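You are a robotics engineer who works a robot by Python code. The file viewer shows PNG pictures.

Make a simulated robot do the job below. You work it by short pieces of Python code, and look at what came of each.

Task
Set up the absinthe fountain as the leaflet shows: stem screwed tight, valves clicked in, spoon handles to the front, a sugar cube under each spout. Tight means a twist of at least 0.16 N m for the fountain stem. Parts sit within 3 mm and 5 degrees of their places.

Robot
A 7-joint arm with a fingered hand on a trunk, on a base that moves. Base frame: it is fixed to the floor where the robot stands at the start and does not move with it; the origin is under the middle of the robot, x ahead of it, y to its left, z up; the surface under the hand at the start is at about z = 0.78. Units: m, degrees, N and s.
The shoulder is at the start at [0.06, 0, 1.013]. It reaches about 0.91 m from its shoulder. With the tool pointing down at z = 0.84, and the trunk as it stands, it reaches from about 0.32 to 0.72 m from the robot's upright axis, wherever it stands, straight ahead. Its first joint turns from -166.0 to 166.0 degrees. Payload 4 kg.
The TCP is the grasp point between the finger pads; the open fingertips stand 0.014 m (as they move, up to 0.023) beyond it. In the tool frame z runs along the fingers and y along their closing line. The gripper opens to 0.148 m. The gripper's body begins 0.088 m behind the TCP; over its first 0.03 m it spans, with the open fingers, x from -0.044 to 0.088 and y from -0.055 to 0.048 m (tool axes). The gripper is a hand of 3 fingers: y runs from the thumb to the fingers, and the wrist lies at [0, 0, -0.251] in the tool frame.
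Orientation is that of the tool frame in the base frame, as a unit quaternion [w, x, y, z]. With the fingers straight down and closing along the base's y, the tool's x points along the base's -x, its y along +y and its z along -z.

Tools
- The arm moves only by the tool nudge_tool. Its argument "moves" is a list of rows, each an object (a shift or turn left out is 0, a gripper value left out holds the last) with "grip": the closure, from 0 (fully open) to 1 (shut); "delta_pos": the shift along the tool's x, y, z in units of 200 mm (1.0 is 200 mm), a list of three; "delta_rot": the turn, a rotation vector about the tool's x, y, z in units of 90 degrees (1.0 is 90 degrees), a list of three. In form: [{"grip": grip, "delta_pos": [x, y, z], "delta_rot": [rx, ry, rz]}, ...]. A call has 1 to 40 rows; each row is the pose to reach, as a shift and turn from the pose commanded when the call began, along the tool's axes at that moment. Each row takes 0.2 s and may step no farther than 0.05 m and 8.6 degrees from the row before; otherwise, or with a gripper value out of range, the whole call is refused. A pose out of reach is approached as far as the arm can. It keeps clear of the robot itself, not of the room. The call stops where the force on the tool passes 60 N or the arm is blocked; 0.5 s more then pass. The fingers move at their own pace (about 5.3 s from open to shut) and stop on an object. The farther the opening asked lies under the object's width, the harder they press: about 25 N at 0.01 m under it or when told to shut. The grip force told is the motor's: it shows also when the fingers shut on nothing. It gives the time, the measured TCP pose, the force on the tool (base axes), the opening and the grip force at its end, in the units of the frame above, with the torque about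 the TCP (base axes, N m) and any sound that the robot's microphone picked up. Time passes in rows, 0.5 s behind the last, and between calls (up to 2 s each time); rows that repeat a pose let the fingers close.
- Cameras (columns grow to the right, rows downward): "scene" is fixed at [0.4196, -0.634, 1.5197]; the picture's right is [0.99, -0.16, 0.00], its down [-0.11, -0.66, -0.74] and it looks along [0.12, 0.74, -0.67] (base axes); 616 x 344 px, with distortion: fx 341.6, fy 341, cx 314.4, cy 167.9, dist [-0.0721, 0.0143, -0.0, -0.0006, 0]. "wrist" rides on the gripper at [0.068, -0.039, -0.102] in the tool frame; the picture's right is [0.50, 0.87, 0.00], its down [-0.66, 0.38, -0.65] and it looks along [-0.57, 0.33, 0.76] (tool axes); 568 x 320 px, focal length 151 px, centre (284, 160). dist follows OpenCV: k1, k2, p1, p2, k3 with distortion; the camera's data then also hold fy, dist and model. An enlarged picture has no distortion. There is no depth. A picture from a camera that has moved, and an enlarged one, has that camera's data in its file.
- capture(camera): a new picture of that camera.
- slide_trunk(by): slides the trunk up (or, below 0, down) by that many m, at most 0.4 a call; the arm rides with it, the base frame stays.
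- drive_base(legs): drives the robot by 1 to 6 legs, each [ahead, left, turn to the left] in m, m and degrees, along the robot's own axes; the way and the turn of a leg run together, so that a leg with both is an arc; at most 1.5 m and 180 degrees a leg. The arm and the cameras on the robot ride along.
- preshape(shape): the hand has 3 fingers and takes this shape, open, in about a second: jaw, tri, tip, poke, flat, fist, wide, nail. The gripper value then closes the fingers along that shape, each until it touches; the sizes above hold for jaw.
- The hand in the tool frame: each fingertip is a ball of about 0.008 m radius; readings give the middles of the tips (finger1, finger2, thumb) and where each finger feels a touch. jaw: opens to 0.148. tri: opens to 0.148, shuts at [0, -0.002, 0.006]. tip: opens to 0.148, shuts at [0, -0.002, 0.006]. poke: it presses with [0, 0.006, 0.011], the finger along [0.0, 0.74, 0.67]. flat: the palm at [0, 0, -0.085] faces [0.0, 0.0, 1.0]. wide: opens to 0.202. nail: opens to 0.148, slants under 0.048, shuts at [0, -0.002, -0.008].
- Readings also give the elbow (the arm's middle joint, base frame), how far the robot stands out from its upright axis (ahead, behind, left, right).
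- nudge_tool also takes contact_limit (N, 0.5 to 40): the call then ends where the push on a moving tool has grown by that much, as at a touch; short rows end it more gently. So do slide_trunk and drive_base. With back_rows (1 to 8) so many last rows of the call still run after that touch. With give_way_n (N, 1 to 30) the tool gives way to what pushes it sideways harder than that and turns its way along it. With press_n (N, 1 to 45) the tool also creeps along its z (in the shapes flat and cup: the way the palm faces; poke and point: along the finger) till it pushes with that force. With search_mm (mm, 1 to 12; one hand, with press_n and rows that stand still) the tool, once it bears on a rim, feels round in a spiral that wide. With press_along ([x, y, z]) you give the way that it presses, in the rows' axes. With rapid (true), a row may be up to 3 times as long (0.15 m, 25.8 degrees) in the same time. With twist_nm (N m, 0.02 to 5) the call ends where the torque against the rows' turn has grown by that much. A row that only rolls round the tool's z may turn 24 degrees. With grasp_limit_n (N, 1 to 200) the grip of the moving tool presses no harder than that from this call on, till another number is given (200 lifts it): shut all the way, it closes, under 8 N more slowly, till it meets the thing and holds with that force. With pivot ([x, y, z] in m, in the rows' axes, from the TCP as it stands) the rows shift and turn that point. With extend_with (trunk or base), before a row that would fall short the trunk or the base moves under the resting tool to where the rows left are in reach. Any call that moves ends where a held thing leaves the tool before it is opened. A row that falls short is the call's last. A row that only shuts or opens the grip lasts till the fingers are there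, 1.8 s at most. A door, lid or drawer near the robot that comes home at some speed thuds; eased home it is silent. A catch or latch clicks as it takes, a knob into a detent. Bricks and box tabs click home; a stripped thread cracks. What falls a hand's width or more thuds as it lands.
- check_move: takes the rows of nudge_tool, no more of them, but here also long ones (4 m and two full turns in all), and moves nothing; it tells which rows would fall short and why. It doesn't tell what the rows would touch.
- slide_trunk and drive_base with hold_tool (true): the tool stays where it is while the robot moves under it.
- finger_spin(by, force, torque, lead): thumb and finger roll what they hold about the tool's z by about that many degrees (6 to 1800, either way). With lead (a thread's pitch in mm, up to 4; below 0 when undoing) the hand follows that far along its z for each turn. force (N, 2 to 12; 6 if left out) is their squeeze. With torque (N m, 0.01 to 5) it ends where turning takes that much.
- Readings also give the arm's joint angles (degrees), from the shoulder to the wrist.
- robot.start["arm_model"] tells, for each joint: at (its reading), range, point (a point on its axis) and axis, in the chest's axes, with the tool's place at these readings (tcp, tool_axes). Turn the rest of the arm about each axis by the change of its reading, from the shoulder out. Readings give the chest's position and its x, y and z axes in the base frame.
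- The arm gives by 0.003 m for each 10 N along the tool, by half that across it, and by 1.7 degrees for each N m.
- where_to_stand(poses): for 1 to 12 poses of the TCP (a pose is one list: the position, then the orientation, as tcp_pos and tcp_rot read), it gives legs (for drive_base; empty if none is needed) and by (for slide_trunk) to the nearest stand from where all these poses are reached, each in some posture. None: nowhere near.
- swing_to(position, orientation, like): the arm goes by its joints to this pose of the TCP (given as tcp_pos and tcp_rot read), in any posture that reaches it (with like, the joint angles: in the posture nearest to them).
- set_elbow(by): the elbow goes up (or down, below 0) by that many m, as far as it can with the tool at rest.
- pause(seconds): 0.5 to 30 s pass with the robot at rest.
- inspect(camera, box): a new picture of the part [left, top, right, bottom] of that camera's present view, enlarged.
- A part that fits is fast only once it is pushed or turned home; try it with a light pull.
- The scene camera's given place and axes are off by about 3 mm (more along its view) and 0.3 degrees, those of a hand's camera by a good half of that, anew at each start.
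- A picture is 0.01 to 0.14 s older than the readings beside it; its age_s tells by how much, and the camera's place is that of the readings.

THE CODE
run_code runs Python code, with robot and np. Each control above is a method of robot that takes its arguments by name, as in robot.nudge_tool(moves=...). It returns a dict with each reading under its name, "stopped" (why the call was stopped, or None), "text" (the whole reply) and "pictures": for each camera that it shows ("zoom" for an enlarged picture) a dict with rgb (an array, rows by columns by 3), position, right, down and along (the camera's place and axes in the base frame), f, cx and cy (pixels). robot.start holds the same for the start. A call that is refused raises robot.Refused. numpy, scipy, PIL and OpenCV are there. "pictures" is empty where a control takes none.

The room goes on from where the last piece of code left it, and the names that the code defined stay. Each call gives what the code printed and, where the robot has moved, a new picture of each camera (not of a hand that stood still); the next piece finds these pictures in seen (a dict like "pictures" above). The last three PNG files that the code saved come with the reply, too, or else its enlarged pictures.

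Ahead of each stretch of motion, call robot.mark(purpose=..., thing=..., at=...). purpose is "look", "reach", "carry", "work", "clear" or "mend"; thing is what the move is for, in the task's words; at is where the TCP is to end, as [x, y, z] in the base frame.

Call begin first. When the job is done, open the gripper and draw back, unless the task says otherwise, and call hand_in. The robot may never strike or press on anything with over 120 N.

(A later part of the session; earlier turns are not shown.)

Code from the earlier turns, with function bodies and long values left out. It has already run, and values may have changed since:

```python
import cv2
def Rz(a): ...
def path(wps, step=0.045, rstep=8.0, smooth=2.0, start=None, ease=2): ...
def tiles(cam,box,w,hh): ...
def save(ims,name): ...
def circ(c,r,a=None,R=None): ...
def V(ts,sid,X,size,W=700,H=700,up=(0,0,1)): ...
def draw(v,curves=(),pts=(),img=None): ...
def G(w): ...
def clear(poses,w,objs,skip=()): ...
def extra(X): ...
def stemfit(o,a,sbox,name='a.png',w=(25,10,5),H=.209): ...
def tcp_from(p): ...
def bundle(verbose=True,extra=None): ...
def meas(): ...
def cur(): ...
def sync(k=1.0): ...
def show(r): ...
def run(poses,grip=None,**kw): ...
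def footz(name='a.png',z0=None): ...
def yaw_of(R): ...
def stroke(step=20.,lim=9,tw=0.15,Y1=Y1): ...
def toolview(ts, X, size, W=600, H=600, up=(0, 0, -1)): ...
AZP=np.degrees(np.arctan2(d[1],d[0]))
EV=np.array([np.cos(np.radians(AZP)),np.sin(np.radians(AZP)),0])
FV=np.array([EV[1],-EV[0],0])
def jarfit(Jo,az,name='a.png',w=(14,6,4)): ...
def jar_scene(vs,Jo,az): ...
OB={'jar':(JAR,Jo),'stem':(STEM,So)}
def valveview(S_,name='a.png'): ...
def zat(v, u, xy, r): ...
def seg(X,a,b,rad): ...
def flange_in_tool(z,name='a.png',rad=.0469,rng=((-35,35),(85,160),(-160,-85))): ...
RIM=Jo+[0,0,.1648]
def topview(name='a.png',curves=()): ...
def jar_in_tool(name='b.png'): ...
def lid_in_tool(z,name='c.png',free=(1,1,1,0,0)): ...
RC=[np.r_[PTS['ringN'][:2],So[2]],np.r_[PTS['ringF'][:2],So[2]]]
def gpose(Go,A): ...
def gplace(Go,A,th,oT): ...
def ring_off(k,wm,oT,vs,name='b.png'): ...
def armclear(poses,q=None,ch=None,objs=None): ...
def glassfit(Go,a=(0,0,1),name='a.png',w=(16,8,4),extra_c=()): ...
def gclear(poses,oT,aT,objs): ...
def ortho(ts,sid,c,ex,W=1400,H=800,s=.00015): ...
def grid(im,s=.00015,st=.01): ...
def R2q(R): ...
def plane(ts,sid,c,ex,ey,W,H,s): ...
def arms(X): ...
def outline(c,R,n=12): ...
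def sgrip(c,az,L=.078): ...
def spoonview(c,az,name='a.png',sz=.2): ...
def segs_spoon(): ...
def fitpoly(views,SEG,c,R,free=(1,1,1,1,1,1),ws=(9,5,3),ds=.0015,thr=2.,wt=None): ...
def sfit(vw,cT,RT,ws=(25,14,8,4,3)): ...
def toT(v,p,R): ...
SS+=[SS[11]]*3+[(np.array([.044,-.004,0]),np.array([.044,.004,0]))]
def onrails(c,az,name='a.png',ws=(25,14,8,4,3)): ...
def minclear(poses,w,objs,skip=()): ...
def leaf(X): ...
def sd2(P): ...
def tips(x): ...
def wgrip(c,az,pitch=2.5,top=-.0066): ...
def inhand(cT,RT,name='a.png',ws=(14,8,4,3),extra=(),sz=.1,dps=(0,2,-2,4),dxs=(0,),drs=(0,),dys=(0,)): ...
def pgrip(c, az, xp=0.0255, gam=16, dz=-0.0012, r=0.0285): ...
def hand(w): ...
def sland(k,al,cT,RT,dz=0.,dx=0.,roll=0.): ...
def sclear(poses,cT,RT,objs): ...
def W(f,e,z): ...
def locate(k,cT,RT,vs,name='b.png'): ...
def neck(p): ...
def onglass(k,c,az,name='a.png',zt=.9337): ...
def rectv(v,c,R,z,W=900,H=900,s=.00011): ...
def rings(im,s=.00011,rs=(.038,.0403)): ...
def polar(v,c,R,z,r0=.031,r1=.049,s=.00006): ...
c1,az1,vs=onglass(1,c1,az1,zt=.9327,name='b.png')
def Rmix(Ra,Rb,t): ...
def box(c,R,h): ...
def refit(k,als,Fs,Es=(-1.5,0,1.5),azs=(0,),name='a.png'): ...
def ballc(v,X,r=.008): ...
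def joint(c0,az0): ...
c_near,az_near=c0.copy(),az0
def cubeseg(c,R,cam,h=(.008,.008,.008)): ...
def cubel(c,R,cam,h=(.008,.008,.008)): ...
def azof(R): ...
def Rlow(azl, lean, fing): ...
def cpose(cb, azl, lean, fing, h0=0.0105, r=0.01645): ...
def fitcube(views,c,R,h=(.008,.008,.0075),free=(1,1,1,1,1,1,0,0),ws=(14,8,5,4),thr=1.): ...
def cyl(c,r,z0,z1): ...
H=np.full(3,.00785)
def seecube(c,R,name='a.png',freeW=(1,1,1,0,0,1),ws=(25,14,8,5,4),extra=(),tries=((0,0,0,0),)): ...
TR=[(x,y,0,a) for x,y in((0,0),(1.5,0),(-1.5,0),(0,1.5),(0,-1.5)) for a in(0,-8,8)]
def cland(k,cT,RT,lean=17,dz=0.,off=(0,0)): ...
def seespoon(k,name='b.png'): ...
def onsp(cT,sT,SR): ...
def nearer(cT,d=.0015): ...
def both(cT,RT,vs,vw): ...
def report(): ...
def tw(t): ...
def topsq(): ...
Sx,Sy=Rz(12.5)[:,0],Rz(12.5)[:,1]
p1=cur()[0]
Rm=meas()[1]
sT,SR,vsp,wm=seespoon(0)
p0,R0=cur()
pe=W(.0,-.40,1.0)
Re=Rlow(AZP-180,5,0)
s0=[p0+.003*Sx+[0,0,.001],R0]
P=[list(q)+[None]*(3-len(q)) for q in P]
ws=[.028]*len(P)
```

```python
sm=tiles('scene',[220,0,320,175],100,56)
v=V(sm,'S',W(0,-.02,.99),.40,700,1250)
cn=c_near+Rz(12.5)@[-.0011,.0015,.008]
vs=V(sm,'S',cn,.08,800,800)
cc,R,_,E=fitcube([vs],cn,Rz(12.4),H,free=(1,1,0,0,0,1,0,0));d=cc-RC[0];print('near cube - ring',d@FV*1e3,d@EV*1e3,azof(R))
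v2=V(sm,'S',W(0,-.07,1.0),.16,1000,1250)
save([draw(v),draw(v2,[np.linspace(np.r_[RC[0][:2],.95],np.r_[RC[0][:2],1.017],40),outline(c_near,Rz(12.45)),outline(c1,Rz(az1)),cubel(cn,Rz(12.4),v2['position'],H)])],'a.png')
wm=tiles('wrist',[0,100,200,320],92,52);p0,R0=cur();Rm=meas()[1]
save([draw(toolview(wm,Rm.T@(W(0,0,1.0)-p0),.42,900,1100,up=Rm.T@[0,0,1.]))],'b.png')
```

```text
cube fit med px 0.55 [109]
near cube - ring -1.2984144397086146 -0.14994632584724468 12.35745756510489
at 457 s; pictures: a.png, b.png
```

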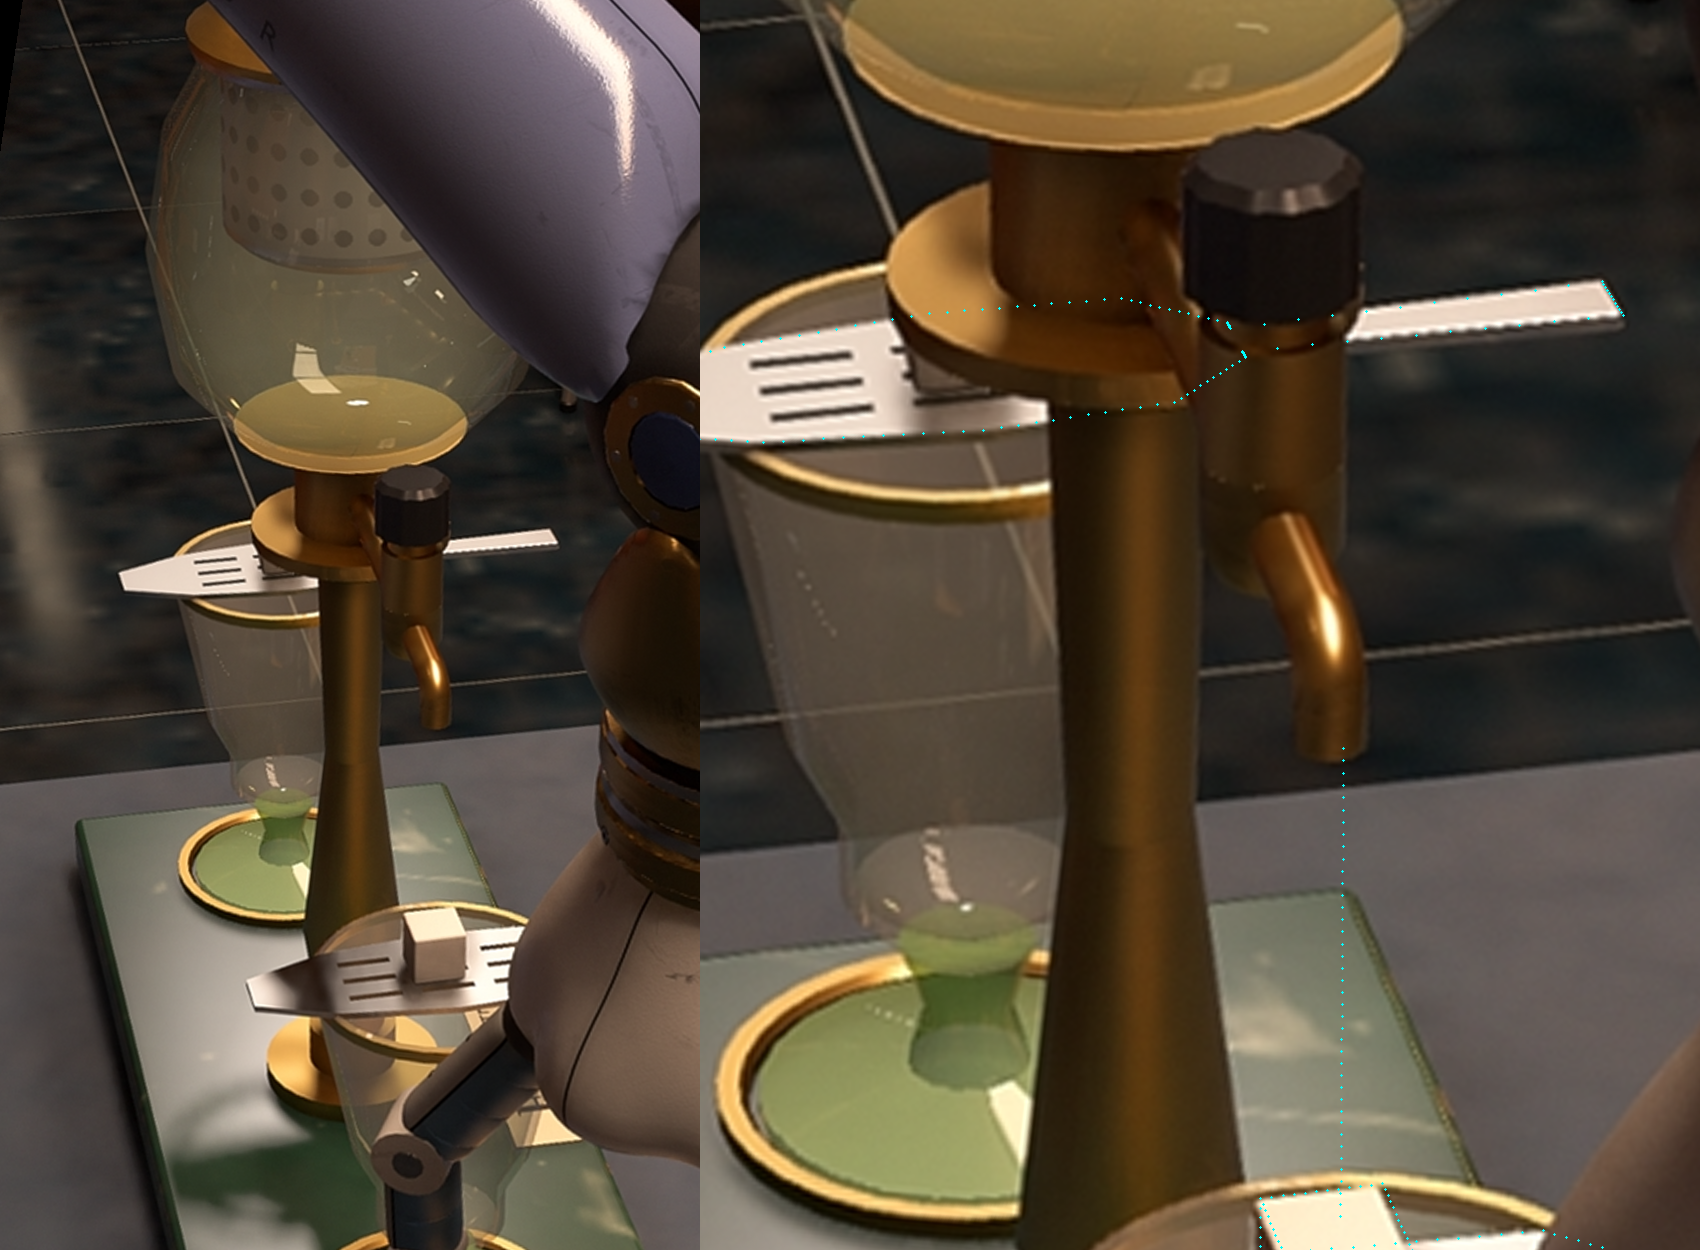

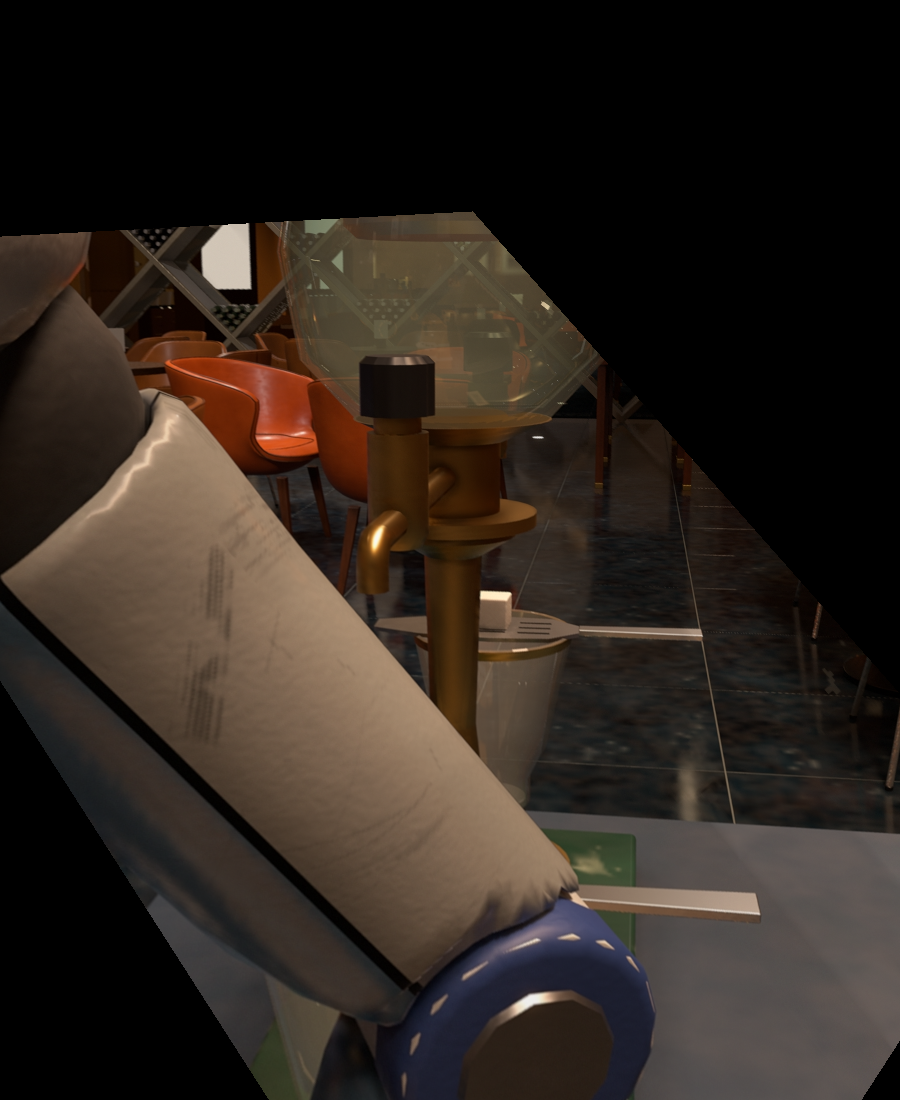

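```python
vs=V(sm,'S',cn,.09,1000,800)
ims=[rectv(vs,c_near,Rz(12.5),.0158,W=800,H=800,s=.00005)]
for y in(-8,8): cv2.line(ims[0],(0,400-y*20),(800,400-y*20),(0,255,255),1);cv2.line(ims[0],(400+y*20,0),(400+y*20,800),(0,255,255),1)
c2,R2,E=fitpoly([vs],SS,c_near,Rz(12.45),free=(1,1,0,0,0,1),ws=(10,6,4),thr=4);d=c2-RC[0];print('near spoon - ring',d@FV*1e3,d@EV*1e3,azof(R2))
ims.append(draw(vs,[outline(c2,R2)],E[0]));save(ims,'a.png')
vl=V(sm,'S',RIM,.13,1000,700);save([draw(vl,[circ(RIM,.046)])],'b.png')
```

```text
fit med px 0.5 [230] of 484
near spoon - ring 0.6497436214103409 -1.1614550151735417 12.35897204942912
at 457 s; pictures: a.png, b.png
```

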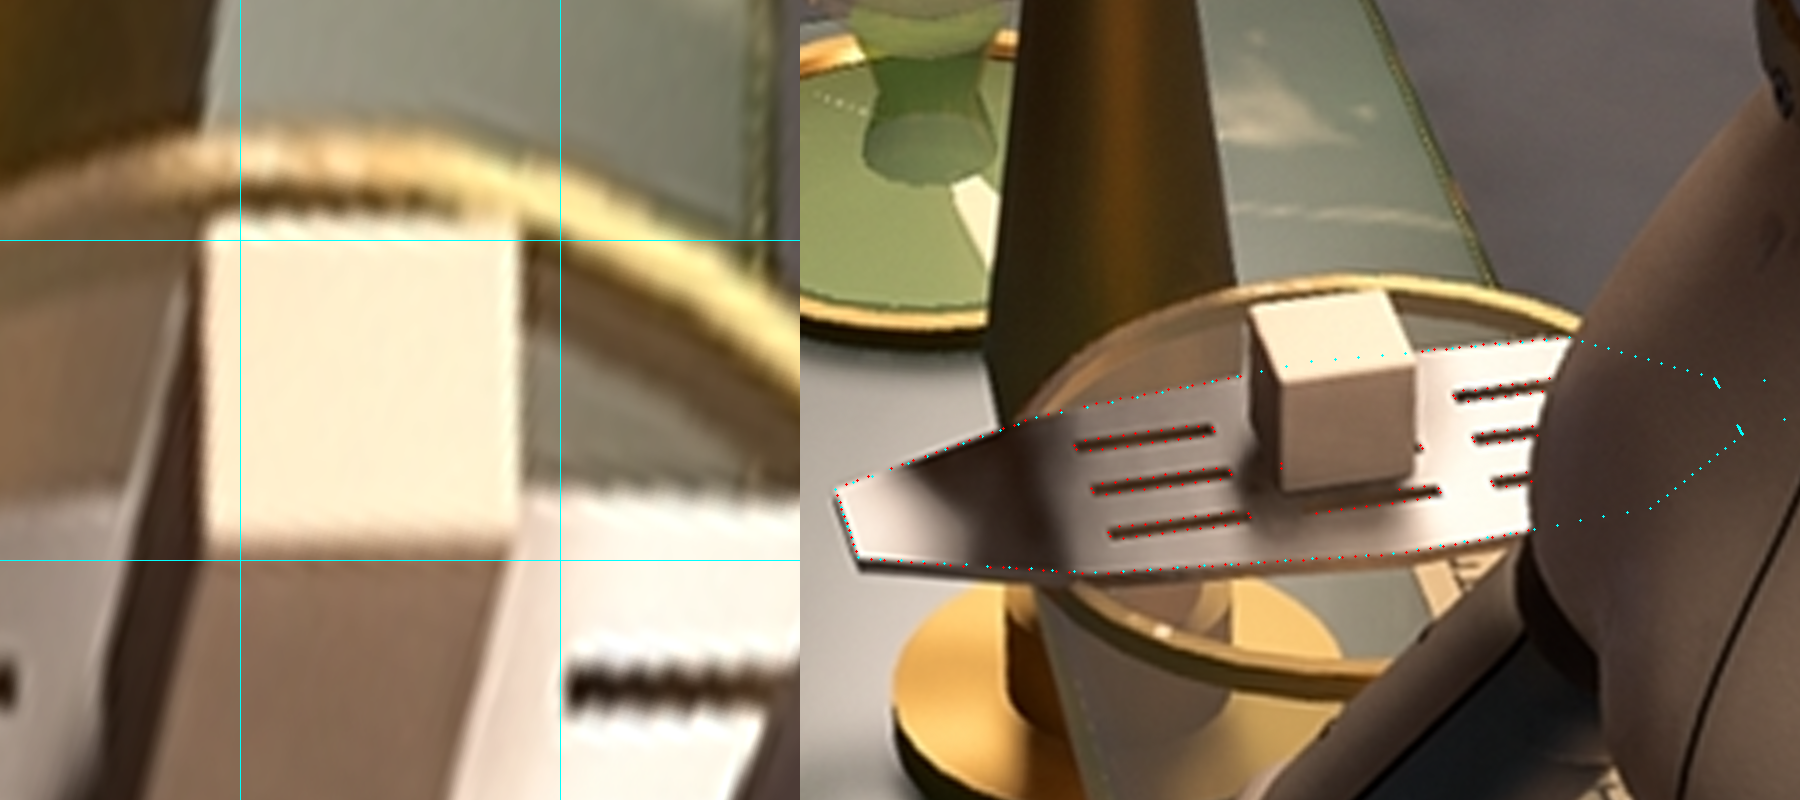

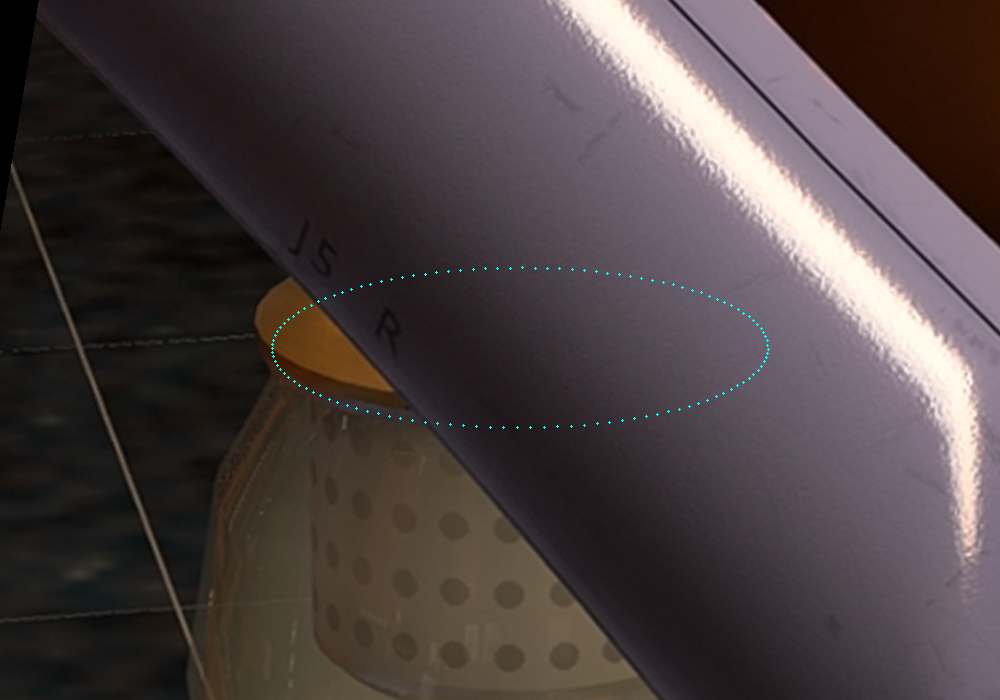

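Request:
hand_in()

```text
Handed in.
```

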